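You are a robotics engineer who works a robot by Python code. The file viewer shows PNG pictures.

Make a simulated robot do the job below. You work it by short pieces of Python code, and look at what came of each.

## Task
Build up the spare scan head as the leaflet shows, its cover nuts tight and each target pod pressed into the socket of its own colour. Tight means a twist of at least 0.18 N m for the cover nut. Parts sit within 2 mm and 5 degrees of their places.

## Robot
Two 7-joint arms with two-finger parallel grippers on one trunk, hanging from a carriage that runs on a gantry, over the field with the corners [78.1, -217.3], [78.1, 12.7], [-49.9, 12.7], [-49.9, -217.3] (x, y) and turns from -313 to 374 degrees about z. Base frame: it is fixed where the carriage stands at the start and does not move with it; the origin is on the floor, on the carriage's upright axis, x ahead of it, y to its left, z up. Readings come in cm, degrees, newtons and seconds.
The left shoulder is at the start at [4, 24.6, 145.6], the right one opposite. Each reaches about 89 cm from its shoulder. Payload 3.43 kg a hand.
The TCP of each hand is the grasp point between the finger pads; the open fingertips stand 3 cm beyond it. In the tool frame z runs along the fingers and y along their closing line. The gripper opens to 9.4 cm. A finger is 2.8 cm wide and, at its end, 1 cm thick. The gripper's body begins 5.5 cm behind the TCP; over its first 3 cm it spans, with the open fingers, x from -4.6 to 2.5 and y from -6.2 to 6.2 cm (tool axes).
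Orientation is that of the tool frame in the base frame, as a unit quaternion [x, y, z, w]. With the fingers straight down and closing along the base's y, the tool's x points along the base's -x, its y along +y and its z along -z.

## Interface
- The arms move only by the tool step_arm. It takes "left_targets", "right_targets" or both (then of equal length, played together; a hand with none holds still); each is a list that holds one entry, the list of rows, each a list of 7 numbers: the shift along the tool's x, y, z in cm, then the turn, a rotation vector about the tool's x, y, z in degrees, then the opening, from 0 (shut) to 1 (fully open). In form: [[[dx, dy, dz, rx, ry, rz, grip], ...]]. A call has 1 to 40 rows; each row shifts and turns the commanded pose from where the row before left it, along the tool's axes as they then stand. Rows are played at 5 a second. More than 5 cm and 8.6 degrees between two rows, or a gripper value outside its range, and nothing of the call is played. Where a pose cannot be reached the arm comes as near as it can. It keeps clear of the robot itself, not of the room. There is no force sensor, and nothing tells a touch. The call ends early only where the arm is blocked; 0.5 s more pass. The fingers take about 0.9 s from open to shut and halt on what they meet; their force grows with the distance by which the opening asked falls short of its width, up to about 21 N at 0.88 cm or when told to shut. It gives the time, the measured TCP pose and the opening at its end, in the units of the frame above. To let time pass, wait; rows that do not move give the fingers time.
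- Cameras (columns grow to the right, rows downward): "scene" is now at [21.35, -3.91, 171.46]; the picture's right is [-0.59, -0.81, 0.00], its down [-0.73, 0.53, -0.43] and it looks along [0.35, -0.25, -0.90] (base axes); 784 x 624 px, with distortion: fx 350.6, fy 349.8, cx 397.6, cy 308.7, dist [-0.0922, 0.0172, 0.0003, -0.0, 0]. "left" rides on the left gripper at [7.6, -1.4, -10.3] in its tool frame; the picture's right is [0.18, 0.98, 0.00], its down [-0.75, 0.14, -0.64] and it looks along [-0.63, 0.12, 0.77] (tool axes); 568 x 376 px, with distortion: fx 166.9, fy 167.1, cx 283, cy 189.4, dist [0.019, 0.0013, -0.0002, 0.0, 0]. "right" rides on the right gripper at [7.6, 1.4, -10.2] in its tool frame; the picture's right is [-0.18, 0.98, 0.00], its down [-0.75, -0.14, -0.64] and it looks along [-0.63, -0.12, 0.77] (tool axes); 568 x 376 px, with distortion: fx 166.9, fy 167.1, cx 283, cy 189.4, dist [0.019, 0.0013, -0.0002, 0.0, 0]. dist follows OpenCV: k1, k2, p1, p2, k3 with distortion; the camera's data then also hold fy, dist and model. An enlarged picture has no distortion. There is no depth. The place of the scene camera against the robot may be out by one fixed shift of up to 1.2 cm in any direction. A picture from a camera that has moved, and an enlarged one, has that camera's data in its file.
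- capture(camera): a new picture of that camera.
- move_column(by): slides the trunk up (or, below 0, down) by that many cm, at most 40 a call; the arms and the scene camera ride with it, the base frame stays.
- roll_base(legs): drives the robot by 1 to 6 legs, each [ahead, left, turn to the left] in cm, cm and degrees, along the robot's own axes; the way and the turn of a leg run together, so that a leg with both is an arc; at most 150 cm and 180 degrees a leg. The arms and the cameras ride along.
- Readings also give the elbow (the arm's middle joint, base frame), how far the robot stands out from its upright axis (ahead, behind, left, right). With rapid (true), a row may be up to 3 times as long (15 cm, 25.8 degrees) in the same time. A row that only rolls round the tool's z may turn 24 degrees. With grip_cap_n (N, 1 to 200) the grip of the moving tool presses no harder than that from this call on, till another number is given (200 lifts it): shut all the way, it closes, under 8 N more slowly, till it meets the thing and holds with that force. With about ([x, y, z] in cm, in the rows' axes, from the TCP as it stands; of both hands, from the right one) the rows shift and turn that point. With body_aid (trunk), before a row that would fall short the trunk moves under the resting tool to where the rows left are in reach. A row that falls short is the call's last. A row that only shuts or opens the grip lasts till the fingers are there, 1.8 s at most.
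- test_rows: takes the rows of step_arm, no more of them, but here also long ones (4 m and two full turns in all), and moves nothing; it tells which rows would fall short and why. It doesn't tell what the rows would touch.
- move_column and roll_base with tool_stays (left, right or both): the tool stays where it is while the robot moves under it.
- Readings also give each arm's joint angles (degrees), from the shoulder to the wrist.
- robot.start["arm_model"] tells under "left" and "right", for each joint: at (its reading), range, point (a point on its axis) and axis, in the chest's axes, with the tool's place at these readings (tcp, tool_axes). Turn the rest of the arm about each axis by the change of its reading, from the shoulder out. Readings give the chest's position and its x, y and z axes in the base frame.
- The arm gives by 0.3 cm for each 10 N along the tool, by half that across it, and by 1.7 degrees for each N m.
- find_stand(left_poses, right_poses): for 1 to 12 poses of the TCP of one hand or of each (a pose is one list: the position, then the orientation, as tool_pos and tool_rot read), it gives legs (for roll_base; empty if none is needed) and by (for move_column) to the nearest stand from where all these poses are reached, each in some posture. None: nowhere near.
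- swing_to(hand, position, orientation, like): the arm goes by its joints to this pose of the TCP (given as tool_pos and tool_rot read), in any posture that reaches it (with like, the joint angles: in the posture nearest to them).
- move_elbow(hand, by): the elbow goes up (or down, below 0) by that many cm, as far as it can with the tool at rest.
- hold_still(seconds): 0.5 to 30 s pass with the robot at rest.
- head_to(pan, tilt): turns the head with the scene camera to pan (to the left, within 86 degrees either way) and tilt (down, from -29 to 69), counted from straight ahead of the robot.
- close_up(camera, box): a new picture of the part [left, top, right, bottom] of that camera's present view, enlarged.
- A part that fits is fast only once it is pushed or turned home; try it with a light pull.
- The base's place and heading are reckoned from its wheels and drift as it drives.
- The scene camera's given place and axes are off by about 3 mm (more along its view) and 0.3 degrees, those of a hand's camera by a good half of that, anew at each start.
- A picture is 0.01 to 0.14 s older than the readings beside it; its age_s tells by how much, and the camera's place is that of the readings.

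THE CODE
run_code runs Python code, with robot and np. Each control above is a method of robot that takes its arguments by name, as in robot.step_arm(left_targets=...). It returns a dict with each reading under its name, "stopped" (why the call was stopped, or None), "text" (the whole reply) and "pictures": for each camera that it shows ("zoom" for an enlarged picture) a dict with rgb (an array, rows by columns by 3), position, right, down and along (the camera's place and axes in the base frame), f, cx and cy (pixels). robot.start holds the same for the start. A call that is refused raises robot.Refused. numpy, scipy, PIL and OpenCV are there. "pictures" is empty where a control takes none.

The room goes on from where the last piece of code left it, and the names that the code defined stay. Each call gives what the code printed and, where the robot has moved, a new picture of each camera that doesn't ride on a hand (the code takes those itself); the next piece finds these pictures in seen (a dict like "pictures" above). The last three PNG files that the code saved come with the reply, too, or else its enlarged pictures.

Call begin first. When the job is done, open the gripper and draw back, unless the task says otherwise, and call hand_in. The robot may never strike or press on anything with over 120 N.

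Request:
begin()

```text
The code runs in /workdir/runs/start0.
clock: 0.0
left_tool_pos: [59.17, -2.06, 118.76]
left_tool_rot: [0.0, 1.0, -0.001, 0.004]
left_gripper_width: 9.39
left_joint angles: [45.2, -17.9, -20.6, 67.6, 6.3, -115.2, 21.2]
left_elbow: [28.67, 13.46, 125.19]
right_tool_pos: [42.3, -48.97, 121.49]
right_tool_rot: [0.0, 1.0, 0.0, 0.0]
right_gripper_width: 9.4
right_joint angles: [-32.1, 118.1, 15.9, 104.7, -65.3, 17.9, 120.5]
right_elbow: [15.23, -54.22, 158.27]
trunk travel left (down, up): [-60.9, 17.2]
robot x, y, heading: [-0.3, 0.12, 0.0]
stands out: [64.1, 9.4, 31.8, 62.1]
chest position: [0.08, 0.11, 145.67]
chest axes: [[1.0, 0.0, 0.0], [0.0, 1.0, 0.0], [0.0, 0.0, 1.0]]
head pan, tilt: [-36.2, 64.6]
at 0 s; pictures: scene
```

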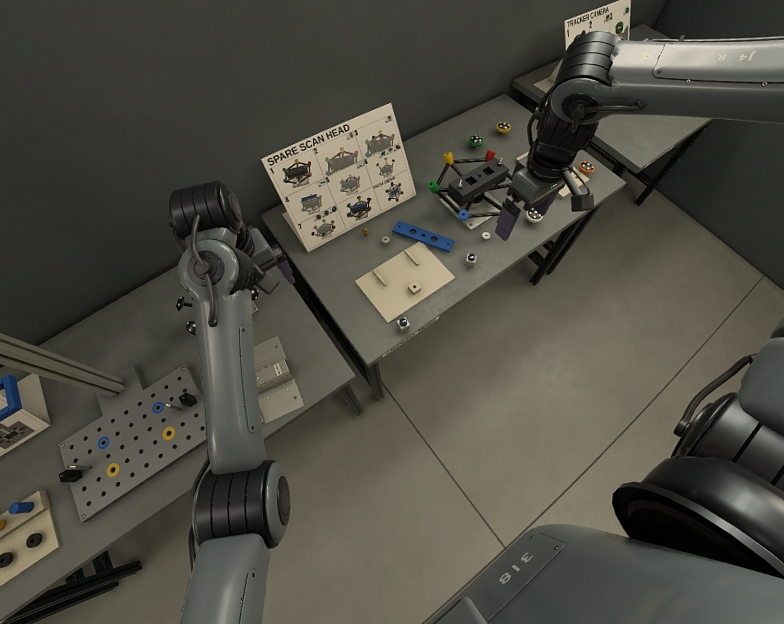

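```python
import json
print({k:v for k,v in robot.start.items() if k not in ('pictures','text')})
r=robot.close_up(camera='scene', box=[255,95,425,255])
r=robot.close_up(camera='scene', box=[420,100,620,260])
r=robot.close_up(camera='scene', box=[340,200,520,360])
print(r['text'])
print({k:v for k,v in r['pictures']['zoom'].items() if k!='rgb'}, r['pictures']['zoom']['rgb'].shape)
```

```text
{'stopped': None, 'clock': 0.0, 'left_tool_pos': [59.17, -2.06, 118.76], 'left_tool_rot': [0.0, 1.0, -0.001, 0.004], 'left_gripper_width': 9.39, 'left_joint angles': [45.2, -17.9, -20.6, 67.6, 6.3, -115.2, 21.2], 'left_elbow': [28.67, 13.46, 125.19], 'right_tool_pos': [42.3, -48.97, 121.49], 'right_tool_rot': [0.0, 1.0, 0.0, 0.0], 'right_gripper_width': 9.4, 'right_joint angles': [-32.1, 118.1, 15.9, 104.7, -65.3, 17.9, 120.5], 'right_elbow': [15.23, -54.22, 158.27], 'trunk travel left (down, up)': [-60.9, 17.2], 'robot x, y, heading': [-0.3, 0.12, 0.0], 'stands out': [64.1, 9.4, 31.8, 62.1], 'chest position': [0.08, 0.11, 145.67], 'chest axes': [[1.0, 0.0, 0.0], [0.0, 1.0, 0.0], [0.0, 0.0, 1.0]], 'head pan, tilt': [-36.2, 64.6], 'arm_model': {'left': {'at': [45.2, -17.86, -20.56, 67.62, 6.33, -115.17, 21.15], 'range': [[-66.0, 170.0], [-23.0, 147.0], [-147.0, 147.0], [2.0, 144.0], [-84.0, 84.0], [-115.0, 115.0], [-172.0, 172.0]], 'point': [[4.0, 17.32, 0.0], [4.0, 24.62, 0.0], [10.86, 21.5, -6.81], [28.71, 13.18, -20.4], [52.51, 0.64, -11.08], [59.09, -1.9, -7.7], [59.12, -1.92, -13.2]], 'axis': [[0.0, -1.0, 0.0], [0.7046, 0.0, 0.7096], [-0.6754, 0.3068, 0.6706], [-0.4512, -0.8912, -0.0468], [-0.4024, 0.1564, 0.902], [-0.3606, -0.9327, 0.0008], [-0.0064, 0.0034, 1.0]], 'slides': [False, False, False, False, False, False, False], 'tcp': [59.21, -1.97, -26.7], 'tool_axes': [[-1.0, -0.0002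, -0.0064], [-0.0002, 1.0, -0.0034], [0.0064, -0.0034, -1.0]]}, 'right': {'at': [-32.12, 118.12, 15.93, 104.73, -65.28, 17.94, 120.47], 'range': [[-66.0, 170.0], [-23.0, 147.0], [-147.0, 147.0], [2.0, 144.0], [-84.0, 84.0], [-115.0, 115.0], [-172.0, 172.0]], 'point': [[4.0, -17.32, 0.0], [4.0, -24.62, 0.0], [6.55, -33.58, 4.06], [15.44, -54.09, 12.57], [40.96, -46.77, 2.27], [42.18, -48.85, -5.16], [42.18, -48.85, -10.66]], 'axis': [[0.0, -1.0, 0.0], [-0.8469, 0.0, 0.5317], [0.2506, -0.882, 0.3991], [0.2185, 0.4532, 0.8642], [0.4822, -0.8201, 0.3081], [0.862, 0.5069, 0.0001], [0.0001, 0.0, -1.0]], 'slides': [False, False, False, False, False, False, False], 'tcp': [42.18, -48.85, -24.16], 'tool_axes': [[-1.0, 0.0002, -0.0001], [0.0002, 1.0, 0.0], [0.0001, 0.0, -1.0]]}}}
3.86 times; it has an f, cx and cy of its own
{'position': array([ 21.35,  -3.91, 171.46]), 'right': array([-0.5902, -0.8072,  0.    ]), 'down': array([-0.7293,  0.5333, -0.4286]), 'along': array([ 0.346 , -0.253 , -0.9035]), 'f': 1351.7, 'cx': 263.4, 'cy': 428.8, 'age_s': 0.094} (630, 784, 3)
at 0 s; pictures: 002_zoom.png, 003_zoom.png, 004_zoom.png
```

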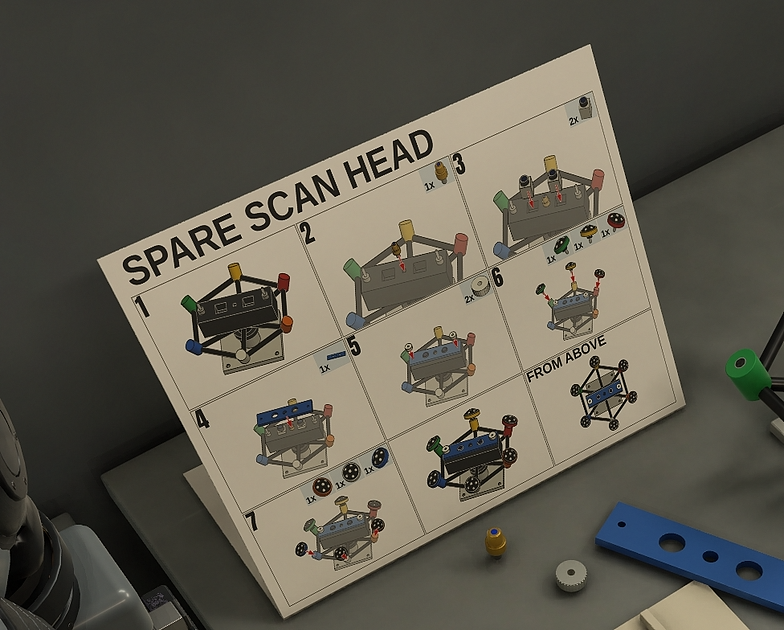

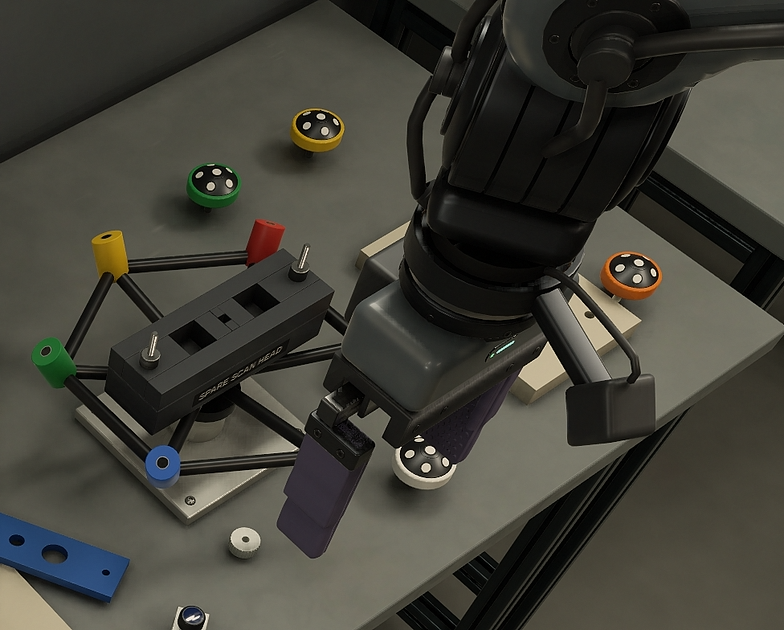

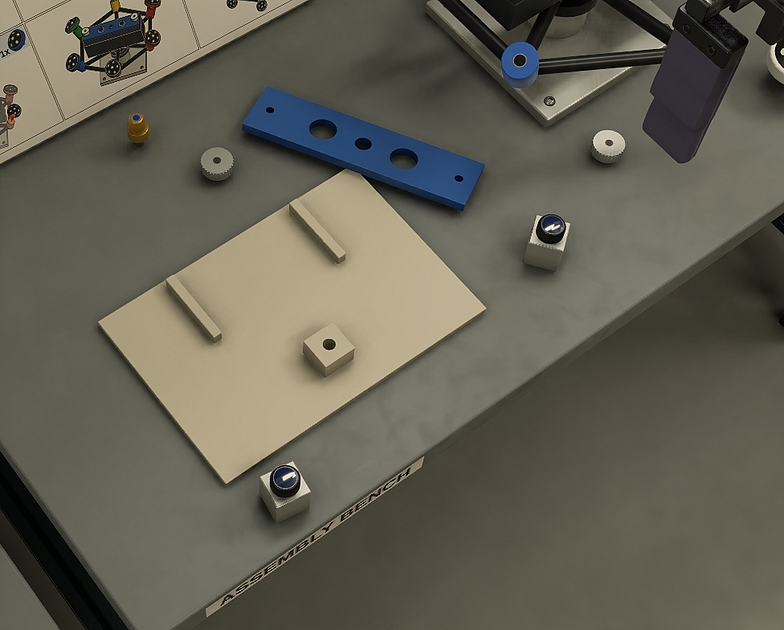

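```python
from PIL import Image
import cv2
from scipy.spatial.transform import Rotation as Rot
def save(p,name,scale=1):
    im=Image.fromarray(np.asarray(p['rgb'] if isinstance(p,dict) else p).astype(np.uint8))
    if scale!=1: im=im.resize((int(im.width*scale),int(im.height*scale)),Image.LANCZOS)
    im.save(name)
r=robot.capture(camera='right'); pr=r['pictures']['right']; save(pr,'a.png',2)
print({k:v for k,v in pr.items() if k!='rgb'})
print({k:v for k,v in r.items() if k not in('pictures',)})
r=robot.close_up(camera='scene', box=[305,110,415,200]); save(r['pictures']['zoom'],'b.png',1.4)
r=robot.close_up(camera='scene', box=[285,160,415,255]); save(r['pictures']['zoom'],'c.png',1.4)
```

```text
{'position': array([ 34.64, -47.43, 131.68]), 'right': array([0.1843, 0.9829, 0.0013]), 'down': array([ 0.7536, -0.1421,  0.6418]), 'along': array([ 0.631 , -0.1173, -0.7669]), 'f': 166.9, 'cx': 283.0, 'cy': 189.4, 'fy': 167.1, 'dist': array([ 0.019 ,  0.0013, -0.0002,  0.    ,  0.    ]), 'model': 'radial', 'age_s': 0.11}
{'stopped': None, 'text': 'taken', 'taken': ''}
at 0 s; pictures: a.png, b.png, c.png
```

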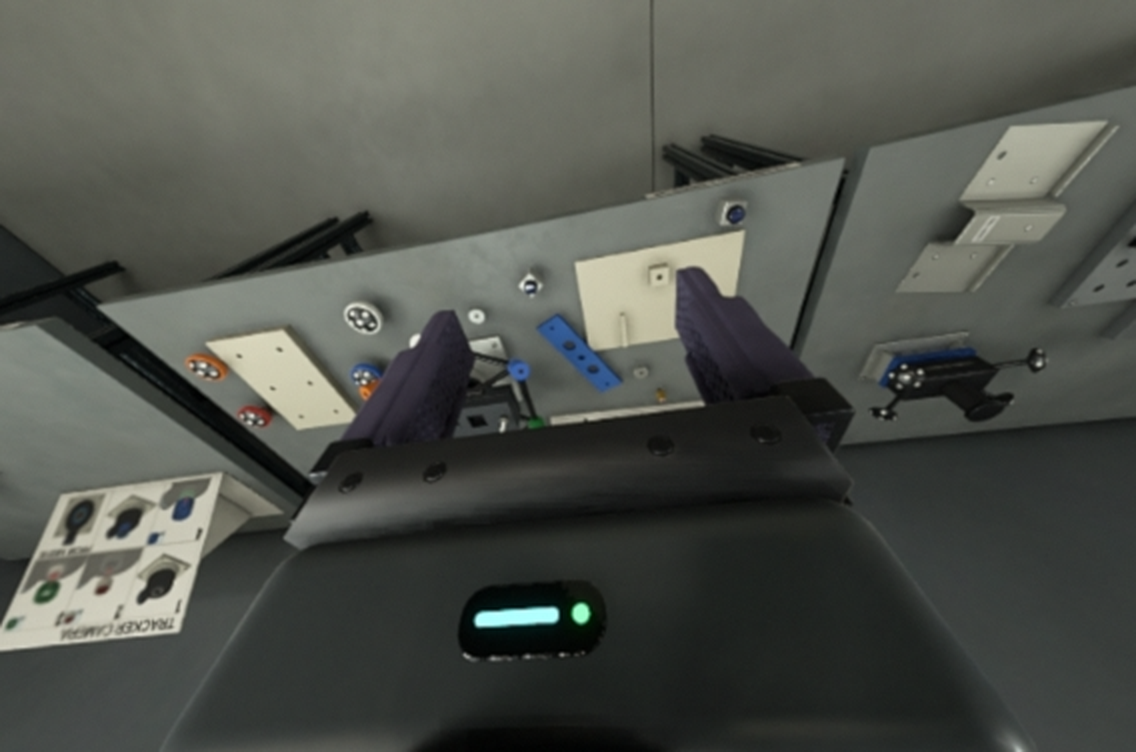

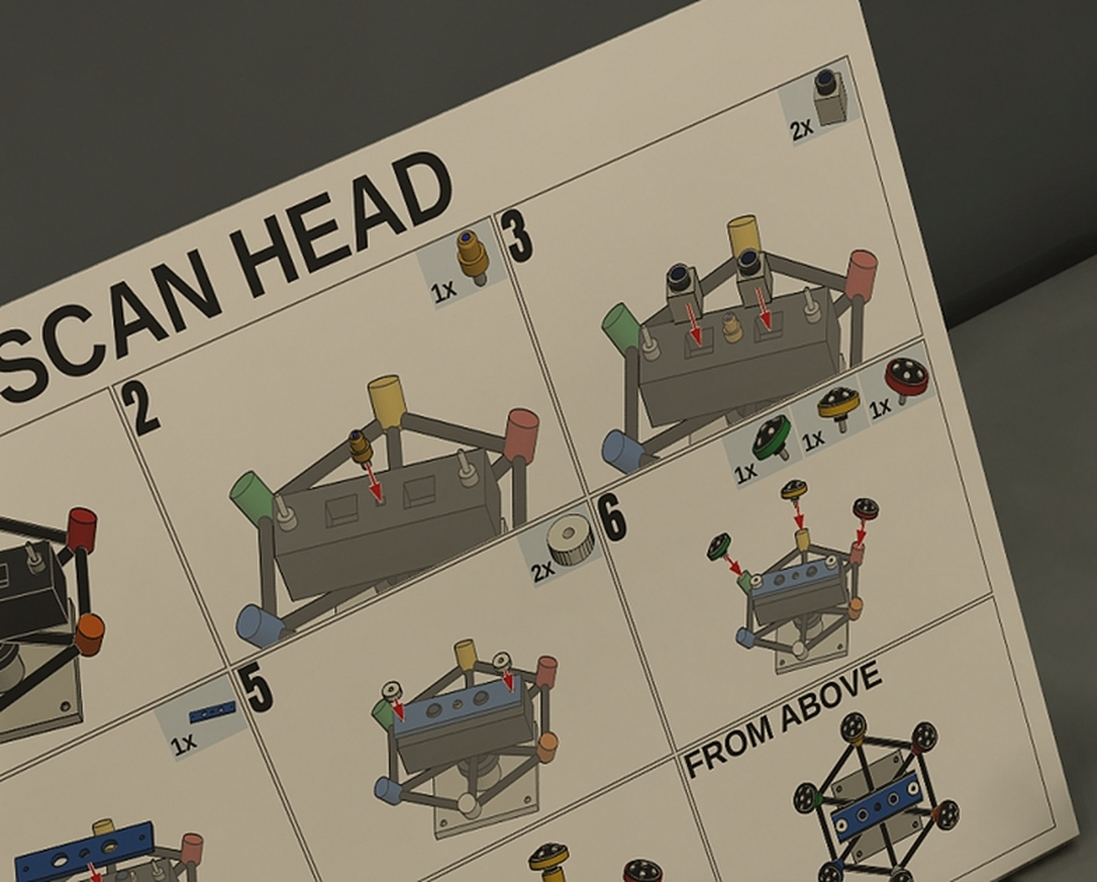

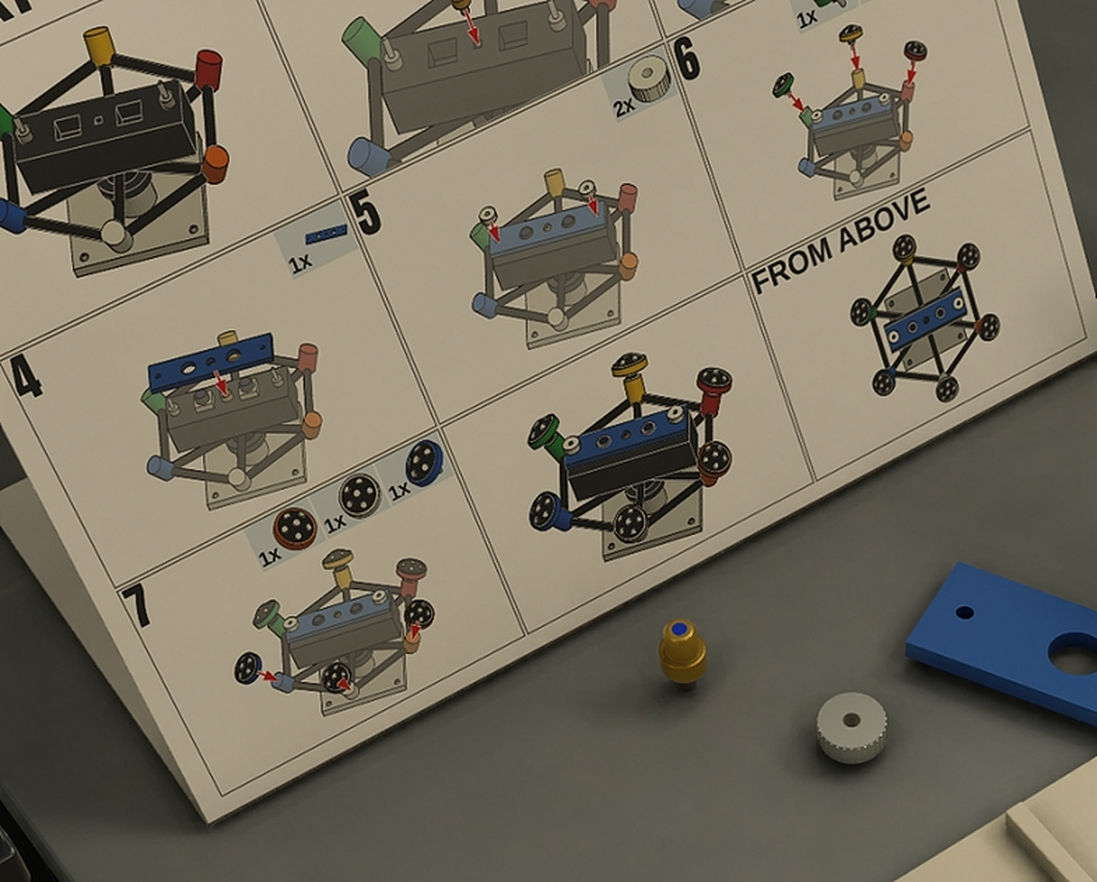

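```python
def camK(p):
    K=np.array([[p['f'],0,p['cx']],[0,p.get('fy',p['f']),p['cy']],[0,0,1.0]])
    d=np.array(p.get('dist',np.zeros(5)),float)
    return K,d
def camR(p):
    R=np.array([p['right'],p['down'],p['along']],float).T
    U,S,Vt=np.linalg.svd(R); return U@Vt
def ray(p,u,v):
    K,d=camK(p)
    x=cv2.undistortPointsIter(np.array([[[u,v]]],float),K,d,None,None,(cv2.TERM_CRITERIA_COUNT|cv2.TERM_CRITERIA_EPS,50,1e-9))[0,0]
    w=camR(p)@np.array([x[0],x[1],1.0]); return np.array(p['position'],float), w/np.linalg.norm(w)
def proj(p,P):
    K,d=camK(p); P=np.atleast_2d(np.array(P,float))
    c=(P-np.array(p['position']))@camR(p)
    uv,_=cv2.projectPoints(c.reshape(-1,1,3),np.zeros(3),np.zeros(3),K,d)
    return uv.reshape(-1,2).squeeze()
def onz(p,u,v,z):
    o,w=ray(p,u,v); return o+w*(z-o[2])/w[2]
def tri(obs):
    A=np.zeros((3,3));b=np.zeros(3);rs=[]
    for p,u,v in obs:
        o,w=ray(p,u,v); M=np.eye(3)-np.outer(w,w); A+=M;b+=M@o; rs.append((o,w))
    X=np.linalg.solve(A,b)
    return X,[round(float(np.linalg.norm(np.cross(X-o,w))),3) for o,w in rs]
np.set_printoptions(precision=3,suppress=True,linewidth=160)
s0=robot.start['pictures']['scene']
print({k:v for k,v in s0.items() if k!='rgb'})
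for n,a,b in [('cam1',(403.5,321.5),(736/2,213/2)),('cam2',(471.5,257),(530/2,287/2)),('nut2',(486,235),(477/2,316/2)),('nut1',(385.5,239),(641/2,373/2)),('bluesock',(463.5,214),(519/2,370/2)),('corner',(369,365),(845/2,158/2)),('matcorner',(389,322),(744/2,231/2)),('orange',(587,167),(205/2,368/2))]:
    print(n,tri([(s0,*a),(pr,*b)]))
```

```text
{'position': array([ 21.35,  -3.91, 171.46]), 'right': array([-0.59 , -0.807,  0.   ]), 'down': array([-0.729,  0.533, -0.429]), 'along': array([ 0.346, -0.253, -0.903]), 'f': 350.6, 'cx': 397.6, 'cy': 308.7, 'fy': 349.8, 'dist': array([-0.092,  0.017,  0.   , -0.   ,  0.   ]), 'model': 'radial', 'age_s': 0.094}
cam1 (array([ 50.626, -27.491,  83.656]), [0.261, 0.261])
cam2 (array([ 55.883, -57.022,  82.754]), [0.235, 0.235])
nut2 (array([ 60.362, -67.849,  80.478]), [0.275, 0.275])
nut1 (array([ 77.91 , -40.558,  80.885]), [0.168, 0.168])
bluesock (array([ 66.035, -60.956,  89.973]), [0.225, 0.225])
corner (array([ 47.45 , -13.392,  80.007]), [0.093, 0.093])
matcorner (array([ 54.057, -24.881,  80.826]), [0.075, 0.075])
orange (array([  60.771, -119.386,   82.291]), [0.348, 0.348])
at 0 s; pictures: none, as the robot has not moved
```

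```python
ST=dict(robot.start)
def upd(r):
    for k,v in r.items():
        if k not in('pictures','text'): ST[k]=v
    return r
def pose(h):
    return np.array(ST[h+'_tool_pos'],float), Rot.from_quat(ST[h+'_tool_rot'])
AM=robot.start['arm_model']
def fk(h,q,full=False):
    m=AM[h]; R=np.eye(3); t=np.zeros(3); pts=[]
    for i in range(7):
        a=np.array(m['axis'][i]);a=a/np.linalg.norm(a); p=np.array(m['point'][i])
        pts.append(R@p+t)
        Ri=Rot.from_rotvec(a*np.radians(q[i]-m['at'][i])).as_matrix()
        t=t+R@(p-Ri@p); R=R@Ri
    P=R@np.array(m['tcp'])+t; T=R@np.array(m['tool_axes']).T
    if full: return P,T,pts
    return P,T
for h in('left','right'):
    P,T,pts=fk(h,ST[h+'_joint angles'],True); print(P+ST['chest position'],T); print(np.array(pts))
    P,T,pts=fk(h,np.zeros(7),True); print(P,T); print(np.array(pts))
print(tri([(s0,391,103),(s0,391,103.1)]) if 0 else '')
print('leaflet bottom',onz(s0,308,252,80),onz(s0,416,196,80))
print('table',onz(s0,369,365,80),onz(s0,626,185,80),onz(s0,504,94,80),onz(s0,261,215,80))
```

```text
[ 59.259  -1.909 118.97 ] [[-1.     0.     0.006]
 [ 0.     1.    -0.003]
 [-0.006 -0.003 -1.   ]]
[[  4.     17.32    0.   ]
 [  4.     24.62    0.   ]
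 [ 10.858  21.493  -6.808]
 [ 28.703  13.156 -20.394]
 [ 52.492   0.592 -11.078]
 [ 59.069  -1.959  -7.699]
 [ 59.096  -1.976 -13.199]]
[  4.007  24.606 -88.998] [[-1. -0.  0.]
 [-0.  1. -0.]
 [-0. -0. -1.]]
[[  4.     17.32    0.   ]
 [  4.     24.62    0.   ]
 [  4.002  24.615 -10.157]
 [  7.134  24.617 -33.879]
 [  4.002  24.615 -62.176]
 [  4.006  24.615 -69.998]
 [  4.002  24.612 -75.498]]
[ 42.258 -48.783 121.507] [[-1.     0.002  0.   ]
 [ 0.002  1.    -0.001]
 [-0.    -0.001 -1.   ]]
[[  4.    -17.32    0.   ]
 [  4.    -24.62    0.   ]
 [  6.547 -33.582   4.058]
 [ 15.43  -54.097  12.564]
 [ 40.957 -46.798   2.267]
 [ 42.174 -48.88   -5.163]
 [ 42.175 -48.884 -10.663]]
[  3.993 -24.614 -88.992] [[-1.  0.  0.]
 [ 0.  1.  0.]
 [-0.  0. -1.]]
[[  4.    -17.32    0.   ]
 [  4.    -24.62    0.   ]
 [  4.001 -24.625 -10.162]
 [  7.125 -24.627 -33.876]
 [  3.997 -24.619 -62.181]
 [  3.993 -24.615 -69.992]
 [  3.994 -24.614 -75.492]]

leaflet bottom [ 89.104 -18.408  80.   ] [ 87.441 -60.098  80.   ]
table [ 47.355 -13.395  80.   ] [  47.521 -127.494   80.   ] [ 112.55  -127.769   80.   ] [112.131 -12.952  80.   ]
at 0 s; pictures: none, as the robot has not moved
```

```python
from scipy.optimize import least_squares
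def chest():
    return np.array(ST['chest position'],float), np.array(ST['chest axes'],float).T
def ik(h,P,R,q0,ch=None,wmid=0.02,wnear=0.0):
    c,A=chest() if ch is None else ch
    Pl=A.T@(np.array(P)-c); Rl=A.T@R.as_matrix()
    rg=np.array(AM[h]['range']); mid=rg.mean(1); half=(rg[:,1]-rg[:,0])/2
    def f(q):
        p,T=fk(h,q)
        return np.r_[(p-Pl)*3,np.degrees(Rot.from_matrix(T@Rl.T).as_rotvec())*2,wmid*10*((q-mid)/half)**3,wnear*(q-np.array(q0))]
    s=least_squares(f,np.clip(q0,rg[:,0]+1,rg[:,1]-1),bounds=(rg[:,0],rg[:,1]),max_nfev=80)
    q=s.x; e=np.linalg.norm(s.fun[:6]); marg=np.min(np.minimum(q-rg[:,0],rg[:,1]-q))
    return q,e,marg
def ikall(h,P,R,ch=None,n=10,seed=0):
    rng=np.random.default_rng(seed); rg=np.array(AM[h]['range']); out=[]
    c,A=chest() if ch is None else ch
    for i in range(n):
        q,e,m=ik(h,P,R,rg[:,0]+(rg[:,1]-rg[:,0])*rng.uniform(.15,.85,7),ch)
        if e<0.3 and not any(np.abs(q-o[0]).max()<8 for o in out): out.append((q,m,A@fk(h,q,True)[2][3]+c))
    return sorted(out,key=lambda o:-o[1])
DOWN=Rot.from_quat([0,1,0,0])
def down(yaw=0): return Rot.from_euler('z',yaw,degrees=True)*DOWN
for o in ikall('left',[38,40,122],down(0)): print(o)
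print()
for o in ikall('right',[42,-10,100],down(0)): print(o)
print()
for o in ikall('right',[42,-10,100],down(90)): print(o)
```

```text
(array([-26.202, 123.464,  12.963, 123.466, -59.315,  15.545, 139.34 ]), np.float64(20.534071499014075), array([ 15.323,  52.608, 161.608]))
(array([ 126.474,   73.703, -126.542,  121.078,  -84.   ,    7.61 ,  134.612]), np.float64(4.263256414560601e-14), array([ 14.779,  56.539, 151.269]))

(array([  76.76 ,   23.849, -107.467,   96.458,  -68.514,  -14.535,  161.729]), np.float64(10.271353805196412), array([ 35.198, -35.483, 137.389]))
(array([   6.097,    3.932,  -29.924,  102.125,   22.905, -106.733,    7.499]), np.float64(8.266769283556684), array([ 10.376, -25.284, 112.247]))

(array([  82.051,   21.909, -115.036,   97.452,  -63.039,  -10.817,   74.601]), np.float64(20.96127715972348), array([ 36.07 , -34.526, 139.872]))
(array([   5.645,    3.391,  -28.879,  102.276,   20.301, -106.585,  -80.972]), np.float64(8.415363073135538), array([ 10.14 , -25.014, 112.198]))
at 0 s; pictures: none, as the robot has not moved
```

```python
r=upd(robot.roll_base(legs=[[10,-68,0]])); print(r['text'])
c,A=chest()
r=upd(robot.swing_to(hand='left',position=list(c+[36,38,-22]),orientation=list(down(0).as_quat()),like=[-26,123,13,123,-59,15,139])); print(r['text'])
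r=upd(robot.head_to(pan=0,tilt=55)); print(r['text'])
```

```text
clock: 3.9
left_tool_pos: [69.22, -70.07, 118.97]
left_tool_rot: [-0.001, 1.0, 0.0, 0.004]
left_gripper_width: 9.39
left_joint angles: [45.2, -17.9, -20.6, 67.6, 6.3, -115.2, 21.2]
left_elbow: [38.68, -54.92, 125.56]
right_tool_pos: [52.31, -116.98, 121.42]
right_tool_rot: [-0.001, 1.0, 0.0, 0.0]
right_gripper_width: 9.4
right_joint angles: [-32.1, 118.1, 15.9, 104.7, -65.3, 18.0, 120.5]
right_elbow: [25.87, -122.39, 158.01]
trunk travel left (down, up): [-60.9, 17.2]
robot x, y, heading: [9.8, -68.28, 0.3]
stands out: [64.1, 9.4, 31.9, 62.0]
chest position: [9.84, -68.12, 145.64]
chest axes: [[1.0, 0.0017, -0.0001], [-0.0017, 1.0, 0.0004], [0.0001, -0.0004, 1.0]]
head pan, tilt: [-36.2, 64.6]
clock: 9.4
left_tool_pos: [45.74, -30.14, 123.54]
left_tool_rot: [-0.002, 1.0, -0.001, 0.002]
left_gripper_width: 9.39
left_joint angles: [-22.0, 122.6, 13.6, 129.0, -61.6, 15.8, 143.4]
left_elbow: [23.8, -15.64, 162.09]
right_tool_pos: [52.13, -117.09, 121.34]
right_tool_rot: [-0.001, 1.0, 0.0, 0.0]
right_gripper_width: 9.4
right_joint angles: [-32.3, 118.1, 15.9, 104.7, -65.1, 17.8, 120.5]
right_elbow: [25.59, -122.53, 158.17]
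trunk travel left (down, up): [-60.9, 17.2]
robot x, y, heading: [9.81, -68.32, 0.3]
stands out: [47.5, 9.4, 61.2, 62.1]
chest position: [9.93, -68.35, 145.75]
chest axes: [[1.0, 0.0016, -0.0001], [-0.0016, 1.0, 0.0], [0.0001, 0.0, 1.0]]
head pan, tilt: [-36.2, 64.6]
clock: 10.9
left_tool_pos: [45.78, -30.13, 123.55]
left_tool_rot: [-0.002, 1.0, -0.001, 0.002]
left_gripper_width: 9.39
left_joint angles: [-22.0, 122.6, 13.6, 128.9, -61.6, 15.8, 143.4]
left_elbow: [23.66, -15.32, 161.83]
right_tool_pos: [52.15, -117.1, 121.35]
right_tool_rot: [-0.001, 1.0, 0.0, 0.0]
right_gripper_width: 9.4
right_joint angles: [-32.3, 118.1, 15.9, 104.7, -65.1, 17.8, 120.5]
right_elbow: [25.59, -122.53, 158.17]
trunk travel left (down, up): [-60.9, 17.2]
robot x, y, heading: [9.81, -68.32, 0.3]
stands out: [47.5, 9.4, 61.3, 62.1]
chest position: [9.94, -68.35, 145.75]
chest axes: [[1.0, 0.0015, 0.0], [-0.0015, 1.0, 0.0], [0.0, 0.0, 1.0]]
head pan, tilt: [0.0, 55.0]
at 11 s; pictures: scene
```

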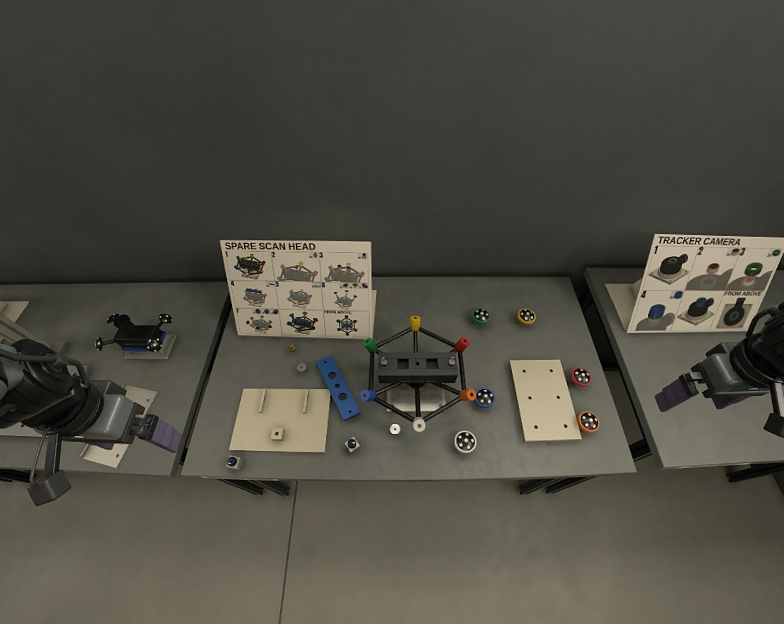

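```python
def zoom(cam,box,name=None,scale=1):
    p=robot.close_up(camera=cam,box=[float(b) for b in box])['pictures']['zoom']
    if name: save(p,name,scale)
    return p
def cap(cam,name=None,scale=1):
    p=robot.capture(camera=cam)['pictures'][cam]
    if name: save(p,name,scale)
    return p
s1=seen['scene']; print(s1['position'])
z1=zoom('scene',[350,310,490,440],'a.png',1.5)
z2=zoom('scene',[215,235,380,345],'b.png',1.5)
z3=zoom('scene',[440,295,620,465],'c.png',1.5)
```

```text
[ 33.84 -68.24 172.83]
at 11 s; pictures: a.png, b.png, c.png
```

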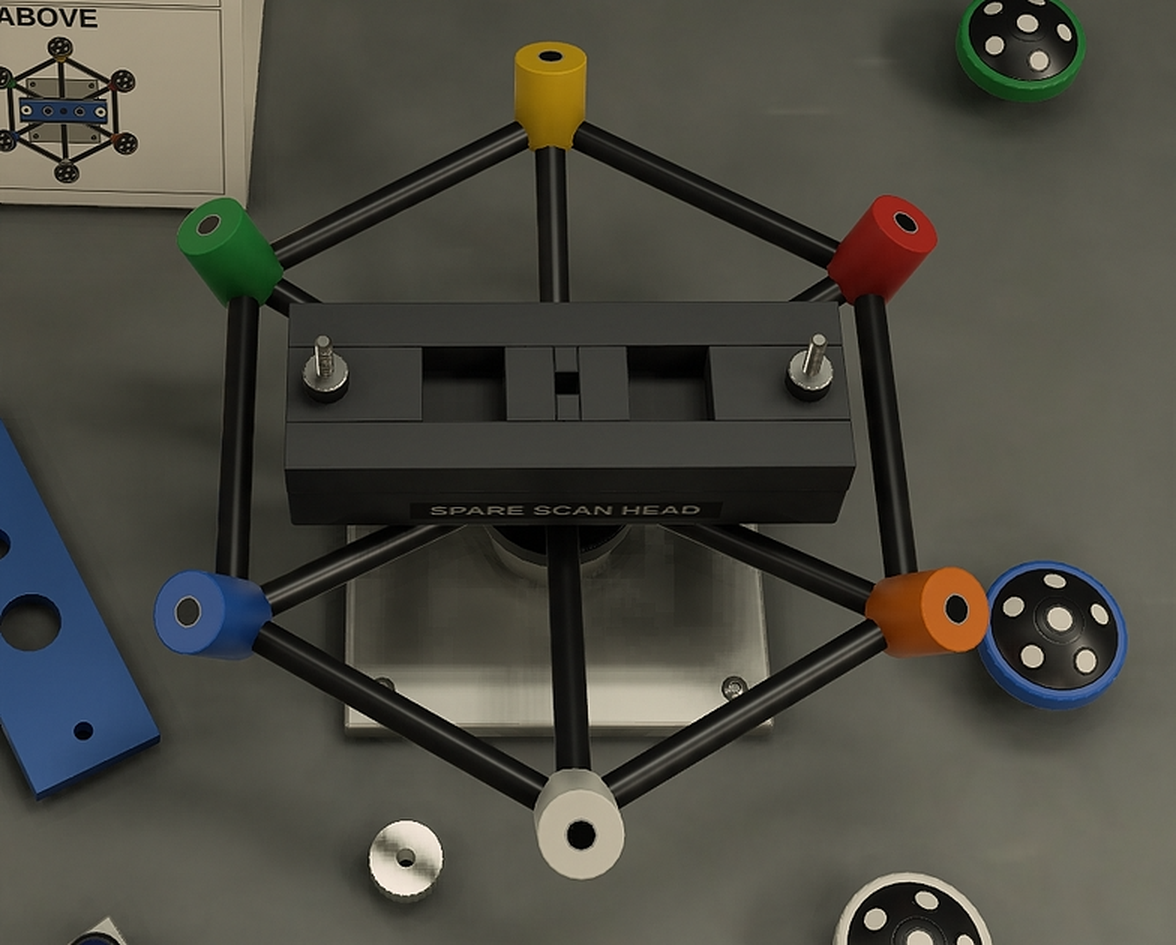

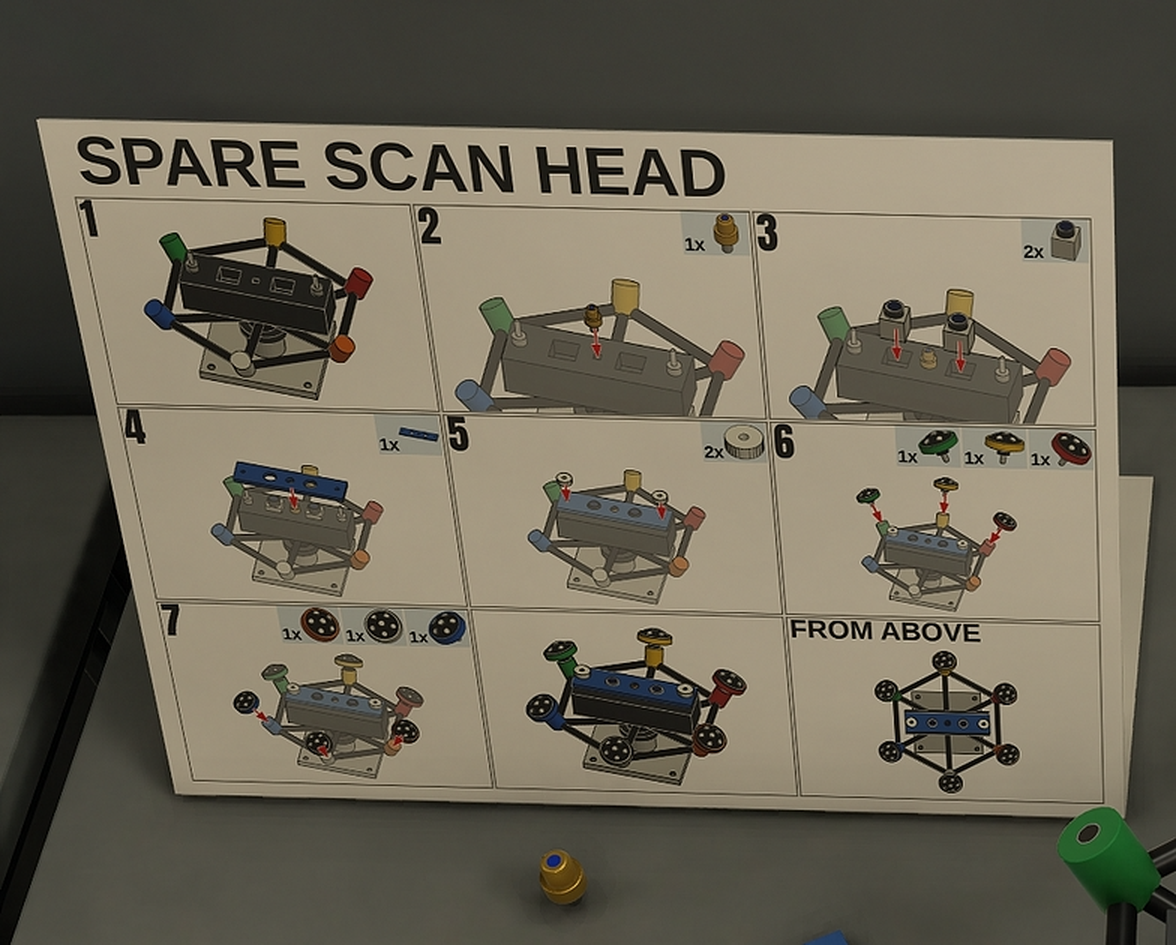

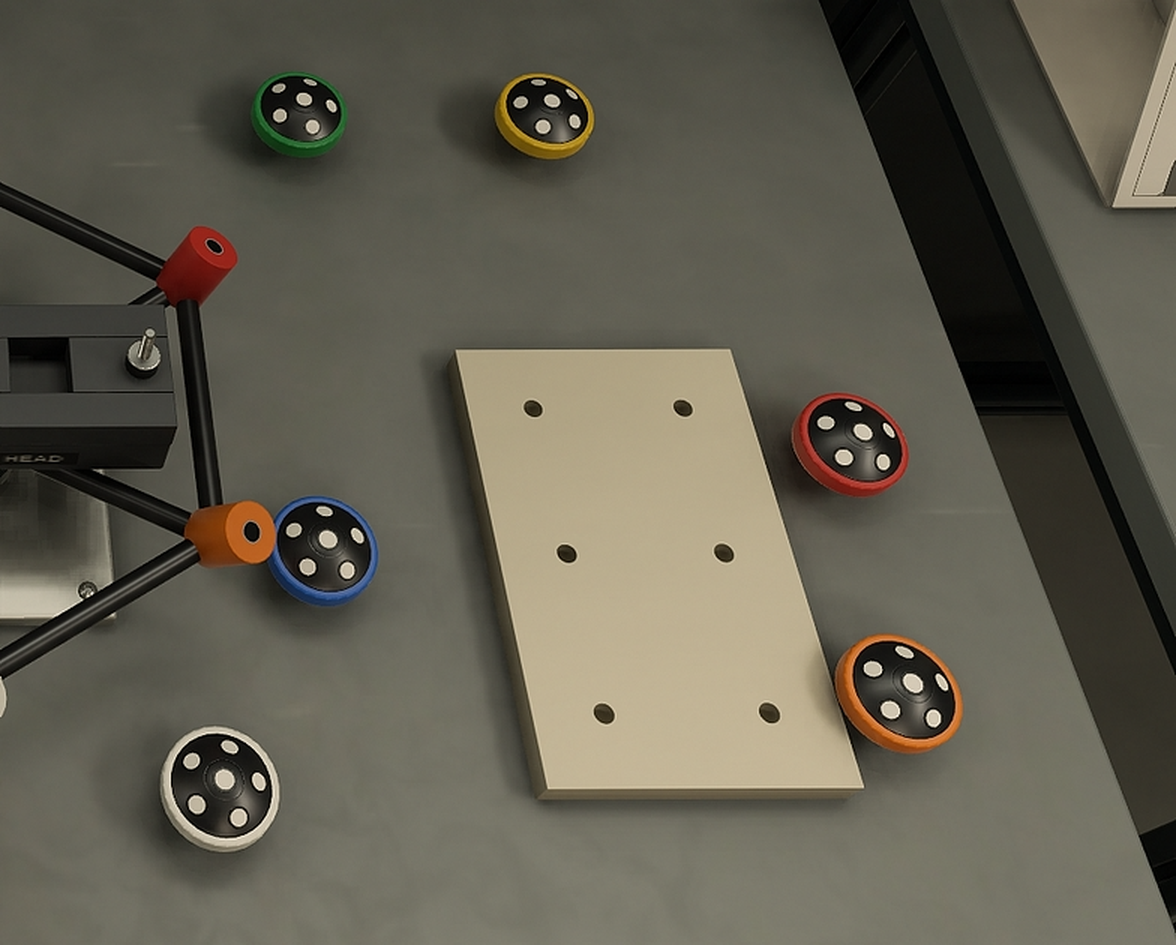

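```python
z4=zoom('scene',[215,335,415,480])
r=upd(robot.roll_base(legs=[[24,0,0]]))
r=upd(robot.head_to(pan=0,tilt=69)); print(r['text'])
s2=cap('scene')
print(s2['position'])
def zoomat(cam,P,half,name=None,scale=1,base=None):
    b=base or cap(cam)
    u,v=proj(b,P); H,W=b['rgb'].shape[:2]
    hw=half; hh=half*H/W
    u=np.clip(u,hw,W-hw); v=np.clip(v,hh,H-hh)
    return zoom(cam,[u-hw,v-hh,u+hw,v+hh],name,scale)
z5=zoomat('scene',[70,-73,92],85,'a.png',1.5)
```

```text
clock: 14.0
left_tool_pos: [69.75, -30.28, 123.61]
left_tool_rot: [0.0, 1.0, -0.001, 0.002]
left_gripper_width: 9.39
left_joint angles: [-21.9, 122.6, 13.6, 129.0, -61.7, 15.9, 143.4]
left_elbow: [47.71, -15.45, 162.16]
right_tool_pos: [75.9, -117.15, 121.51]
right_tool_rot: [0.001, 1.0, 0.0, 0.0]
right_gripper_width: 9.4
right_joint angles: [-32.3, 118.1, 15.9, 104.7, -65.1, 17.8, 120.5]
right_elbow: [48.88, -122.5, 158.31]
trunk travel left (down, up): [-61.1, 17.0]
robot x, y, heading: [33.64, -68.12, -0.2]
stands out: [47.5, 9.4, 61.3, 62.1]
chest position: [33.84, -68.2, 145.73]
chest axes: [[1.0, -0.0017, 0.0], [0.0017, 1.0, 0.0], [0.0, 0.0, 1.0]]
head pan, tilt: [0.0, 68.7]
[ 55.78 -68.3  171.16]
at 14 s; pictures: scene, a.png
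```

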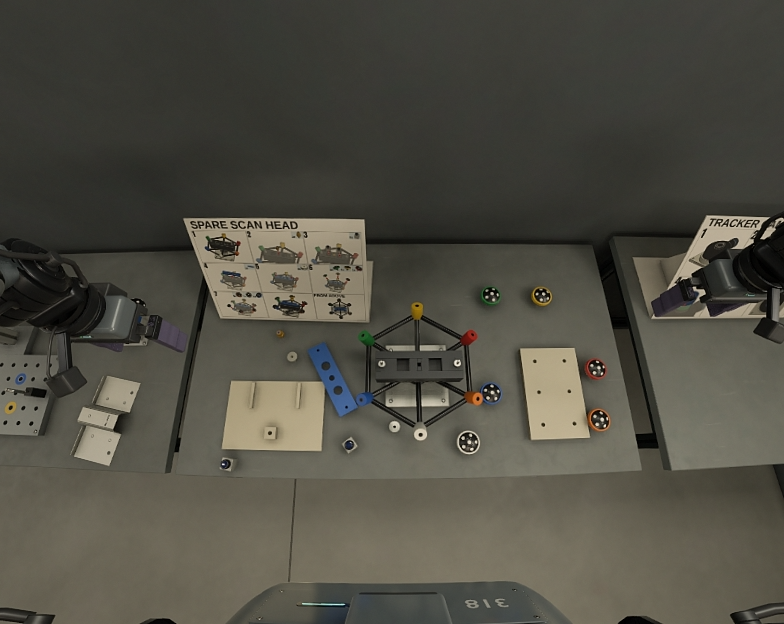

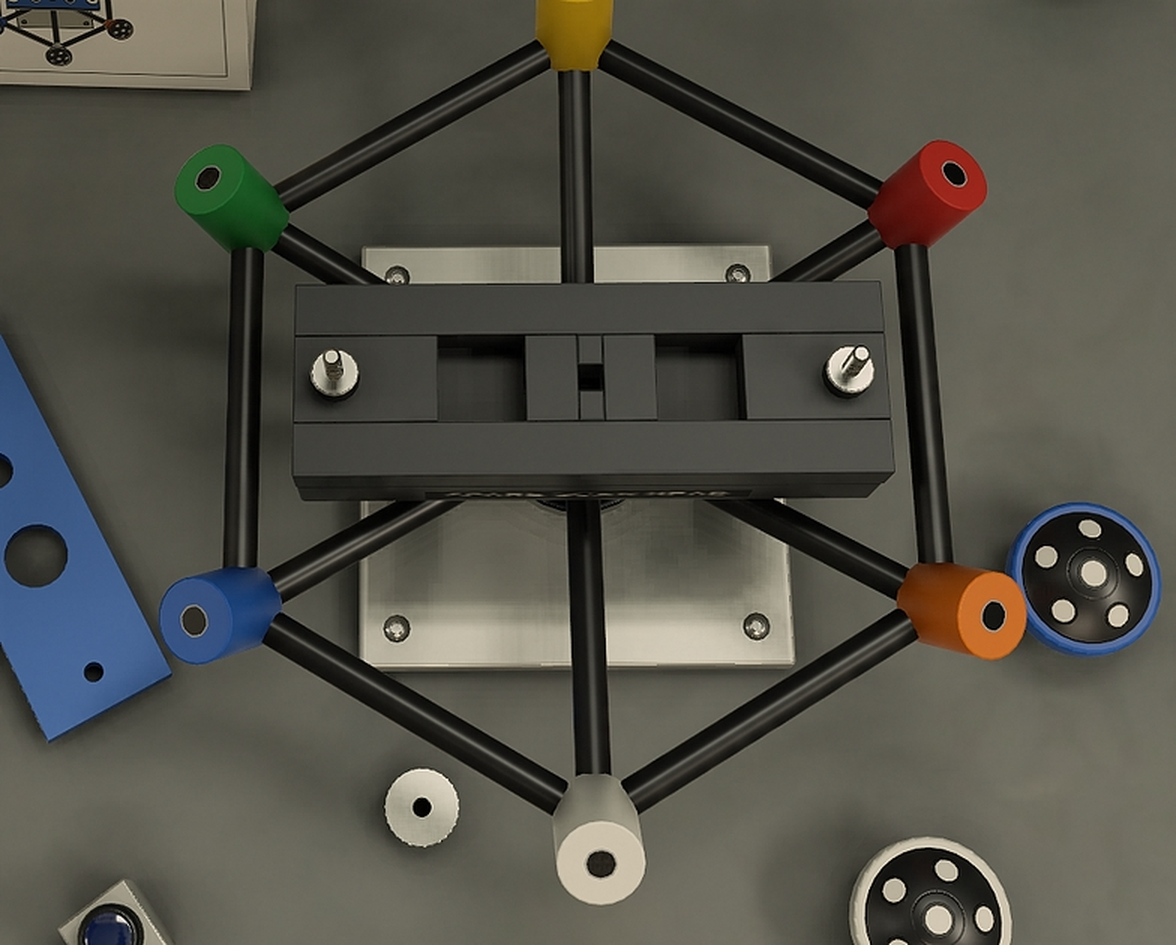

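```python
def s15(u,v): return ((u+.5)/1.5-.5,(v+.5)/1.5-.5)
L={}
for n,a,b in [('green',(208,224),(207,178)),('red',(905,222),(955,174)),('blue',(187,611),(194,620)),('orange',(957,608),(994,614)),('white',(581,834),(601,863)),
  ('studL',(323,341),(332,354)),('studR',(819,340),(861,352)),('c_nl',(285,467),(292,475)),('c_nr',(856,465),(895,472)),('c_fl',(289,303),(296,285)),('c_fr',(837,301),(880,281)),('nut2',(406,857),(422,806)),('bluepod',(1060,618),(1094,573)),('screwR',(735,687),(757,626))]:
    X,e=tri([(z1,*s15(*a)),(z5,*s15(*b))]); L[n]=X; print(n,X,e)
for n,a,b in [('yellow',(415.5,318),(417.5,305)),('greenpod',(481.5,314),(491,293.5)),('yellowpod',(527.5,314.5),(542.5,294.5)),('redpod',(582,374),(597,366.5)),('orangepod',(590.5,419.5),(601,418)),('whitepod',(466,440),(469,441)),('proj',(292.5,346),(279,331.5)),('leafTL',(220,240),(183.5,218.5)),('leafTR',(371,242),(365,220))]:
    X,e=tri([(s1,*a),(s2,*b)]); L[n]=X; print(n,X,e)
```

```text
green [ 79.932 -60.112  91.924] [0.01, 0.01]
red [ 79.998 -86.045  92.048] [0.046, 0.046]
blue [ 64.982 -60.189  91.89 ] [0.027, 0.027]
orange [ 65.134 -86.185  91.894] [0.022, 0.022]
white [ 57.546 -73.217  91.994] [0.019, 0.019]
studL [ 72.626 -64.757  96.781] [0.034, 0.034]
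studR [ 72.642 -81.541  96.885] [0.017, 0.017]
c_nl [ 69.306 -63.421  93.929] [0.004, 0.004]
c_nr [ 69.348 -82.877  94.078] [0.023, 0.023]
c_fl [ 75.627 -63.378  93.838] [0.037, 0.037]
c_fr [ 75.723 -82.856  93.878] [0.028, 0.028]
nut2 [ 59.687 -67.534  81.883] [0.011, 0.011]
bluepod [ 67.329 -91.358  85.25 ] [0.015, 0.015]
screwR [ 65.889 -79.743  81.99 ] [0.016, 0.016]
yellow [ 88.015 -73.204  90.987] [0.047, 0.047]
greenpod [ 94.353 -94.015  83.669] [0.036, 0.036]
yellowpod [  93.905 -108.297   84.066] [0.038, 0.038]
redpod [  73.546 -119.63    84.45 ] [0.029, 0.029]
orangepod [  60.712 -118.362   84.235] [0.042, 0.042]
whitepod [ 56.16  -85.097  84.337] [0.013, 0.013]
proj [ 83.971 -36.672  81.951] [0.245, 0.245]
leafTL [103.324 -19.134 106.66 ] [0.02, 0.02]
leafTR [102.059 -61.084 106.605] [0.075, 0.075]
at 14 s; pictures: none, as the robot has not moved
```

```python
GRIP={'left':1.0,'right':1.0}
def mkrows(P0,R0,P1,R1,g,step=3.0,dstep=7.0,n=None,ease=False):
    P0=np.array(P0,float);P1=np.array(P1,float)
    rv=(R0.inv()*R1).as_rotvec(); ang=np.degrees(np.linalg.norm(rv)); d=np.linalg.norm(P1-P0)
    if n is None: n=max(1,int(np.ceil(max(d/step,ang/dstep)-1e-9)))
    rows=[];Pp,Rp=P0,R0
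    for i in range(1,n+1):
        s=i/n; Pi=P0+(P1-P0)*s; Ri=R0*Rot.from_rotvec(rv*s)
        rows.append([*map(float,Rp.inv().apply(Pi-Pp)),*map(float,np.degrees((Rp.inv()*Ri).as_rotvec())),float(g)])
        Pp,Rp=Pi,Ri
    return rows
def play(h,rows,**kw):
    for i in range(0,len(rows),40):
        r=upd(robot.step_arm(**{h+'_targets':[rows[i:i+40]]},**kw))
        if r['stopped']: print('STOPPED',r['stopped']); break
    GRIP[h]=rows[-1][6]
    return r
def show(h):
    P,R=pose(h); print(h,P,'rot vs down',np.degrees((R*DOWN.inv()).as_rotvec()),'w',ST[h+'_gripper_width'],'q',ST[h+'_joint angles'],'t',ST['clock'])
def goto(h,P,R=None,g=None,step=3.0,dstep=7.0,quiet=False,test=True,**kw):
    P0,R0=pose(h); R=R0 if R is None else R; g=GRIP[h] if g is None else g
    rows=mkrows(P0,R0,P,R,g,step,dstep)
    if test:
        t=robot.test_rows(**{h+'_targets':[rows[:40]]})
        global LT; LT=t
    r=play(h,rows,**kw)
    P1,R1=pose(h)
    if not quiet: print('err',P1-np.array(P),np.degrees((R1*R.inv()).as_rotvec()),'q',ST[h+'_joint angles'],'w',ST[h+'_gripper_width'])
    return r
P0,R0=pose('right')
rows=mkrows(P0,R0,[76,-80,112],down(0),1)
print(robot.test_rows(right_targets=[rows]))
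for P,yw in [([76,-80,112],0),([72.5,-73,98],0),([72.5,-73,98],90),([94,-108,86],0),([56,-85,86],0),([60,-118,86],0),([72.5,-64.7,99],0)]:
    print(P,yw,ikall('right',P,down(yw),n=6))
```

```text
{'stopped': None, 'text': 'right hand would fall short: row 11, 12, 13 (row 11: joint 1, 2 at its end (1 is at the shoulder); short by 1.7 cm and 0.0 degrees; another posture of the arm reaches the last pose; with body_aid the robot looks for a place from which the rows are in reach)', 'right hand would fall short': 'row 11, 12, 13 (row 11: joint 1, 2 at its end (1 is at the shoulder); short by 1.7 cm and 0.0 degrees; another posture of the arm reaches the last pose; with body_aid the robot looks for a place from which the rows are in reach)', 'pictures': {}}
[76, -80, 112] 0 [(array([  98.615,   26.806, -114.097,  110.466,  -68.454,    0.324,  172.   ]), np.float64(3.558398020686582e-11), array([  69.132, -105.614,  149.194]))]
[72.5, -73, 98] 0 [(array([   3.432,    1.855,  -35.46 ,  101.028,   15.476, -103.221,   20.172]), np.float64(11.779409810387975), array([ 42.373, -92.126, 112.027])), (array([  98.016,   -2.468, -144.05 ,   99.644,  -35.2  ,    0.138, -172.   ]), np.float64(5.684341886080802e-14), array([ 71.592, -89.594, 147.937]))]
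[72.5, -73, 98] 90 [(array([  78.364,   13.894, -114.976,   95.736,  -63.334,  -13.92 ,   80.963]), np.float64(20.666165508552062), array([ 70.398, -98.269, 137.672])), (array([   4.356,    2.693,  -37.511,  100.751,   21.017, -103.447,  -73.252]), np.float64(11.553308918992272), array([ 42.85 , -92.533, 112.089]))]
[94, -108, 86] 0 []
[56, -85, 86] 0 [(array([-21.02 ,  20.835, -21.553, 107.648, -46.222, -75.814,  73.208]), np.float64(36.35192301624619), array([  28.992, -103.794,  114.754])), (array([  4.178,  37.817, -53.234, 105.602, -62.826, -61.513, 118.138]), np.float64(21.174227751061608), array([  41.696, -111.631,  117.649]))]
[60, -118, 86] 0 [(array([ 19.477,  73.987, -71.257,  90.343, -39.   , -15.348,  95.6  ]), np.float64(44.999631168214584), array([  42.757, -124.582,  134.579])), (array([ -6.27 ,  68.01 , -35.284,  89.058, -47.682, -21.226,  86.633]), np.float64(36.31847368645945), array([  38.717, -123.566,  131.185])), (array([  27.658,  -11.804,   76.058,   83.847,   72.421,  -58.777, -144.025]), np.float64(11.195942828742103), array([ 54.151, -88.897, 116.157]))]
[72.5, -64.7, 99] 0 [(array([   9.717,   -4.203,  -44.331,   92.953,   16.637, -103.379,   28.056]), np.float64(11.620846518038363), array([ 45.687, -88.186, 112.965])), (array([  92.418,   -8.275, -132.823,   89.734,  -46.835,    2.572, -172.   ]), np.float64(3.4905838219856378e-09), array([ 71.064, -85.741, 145.012]))]
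at 14 s; pictures: scene
```

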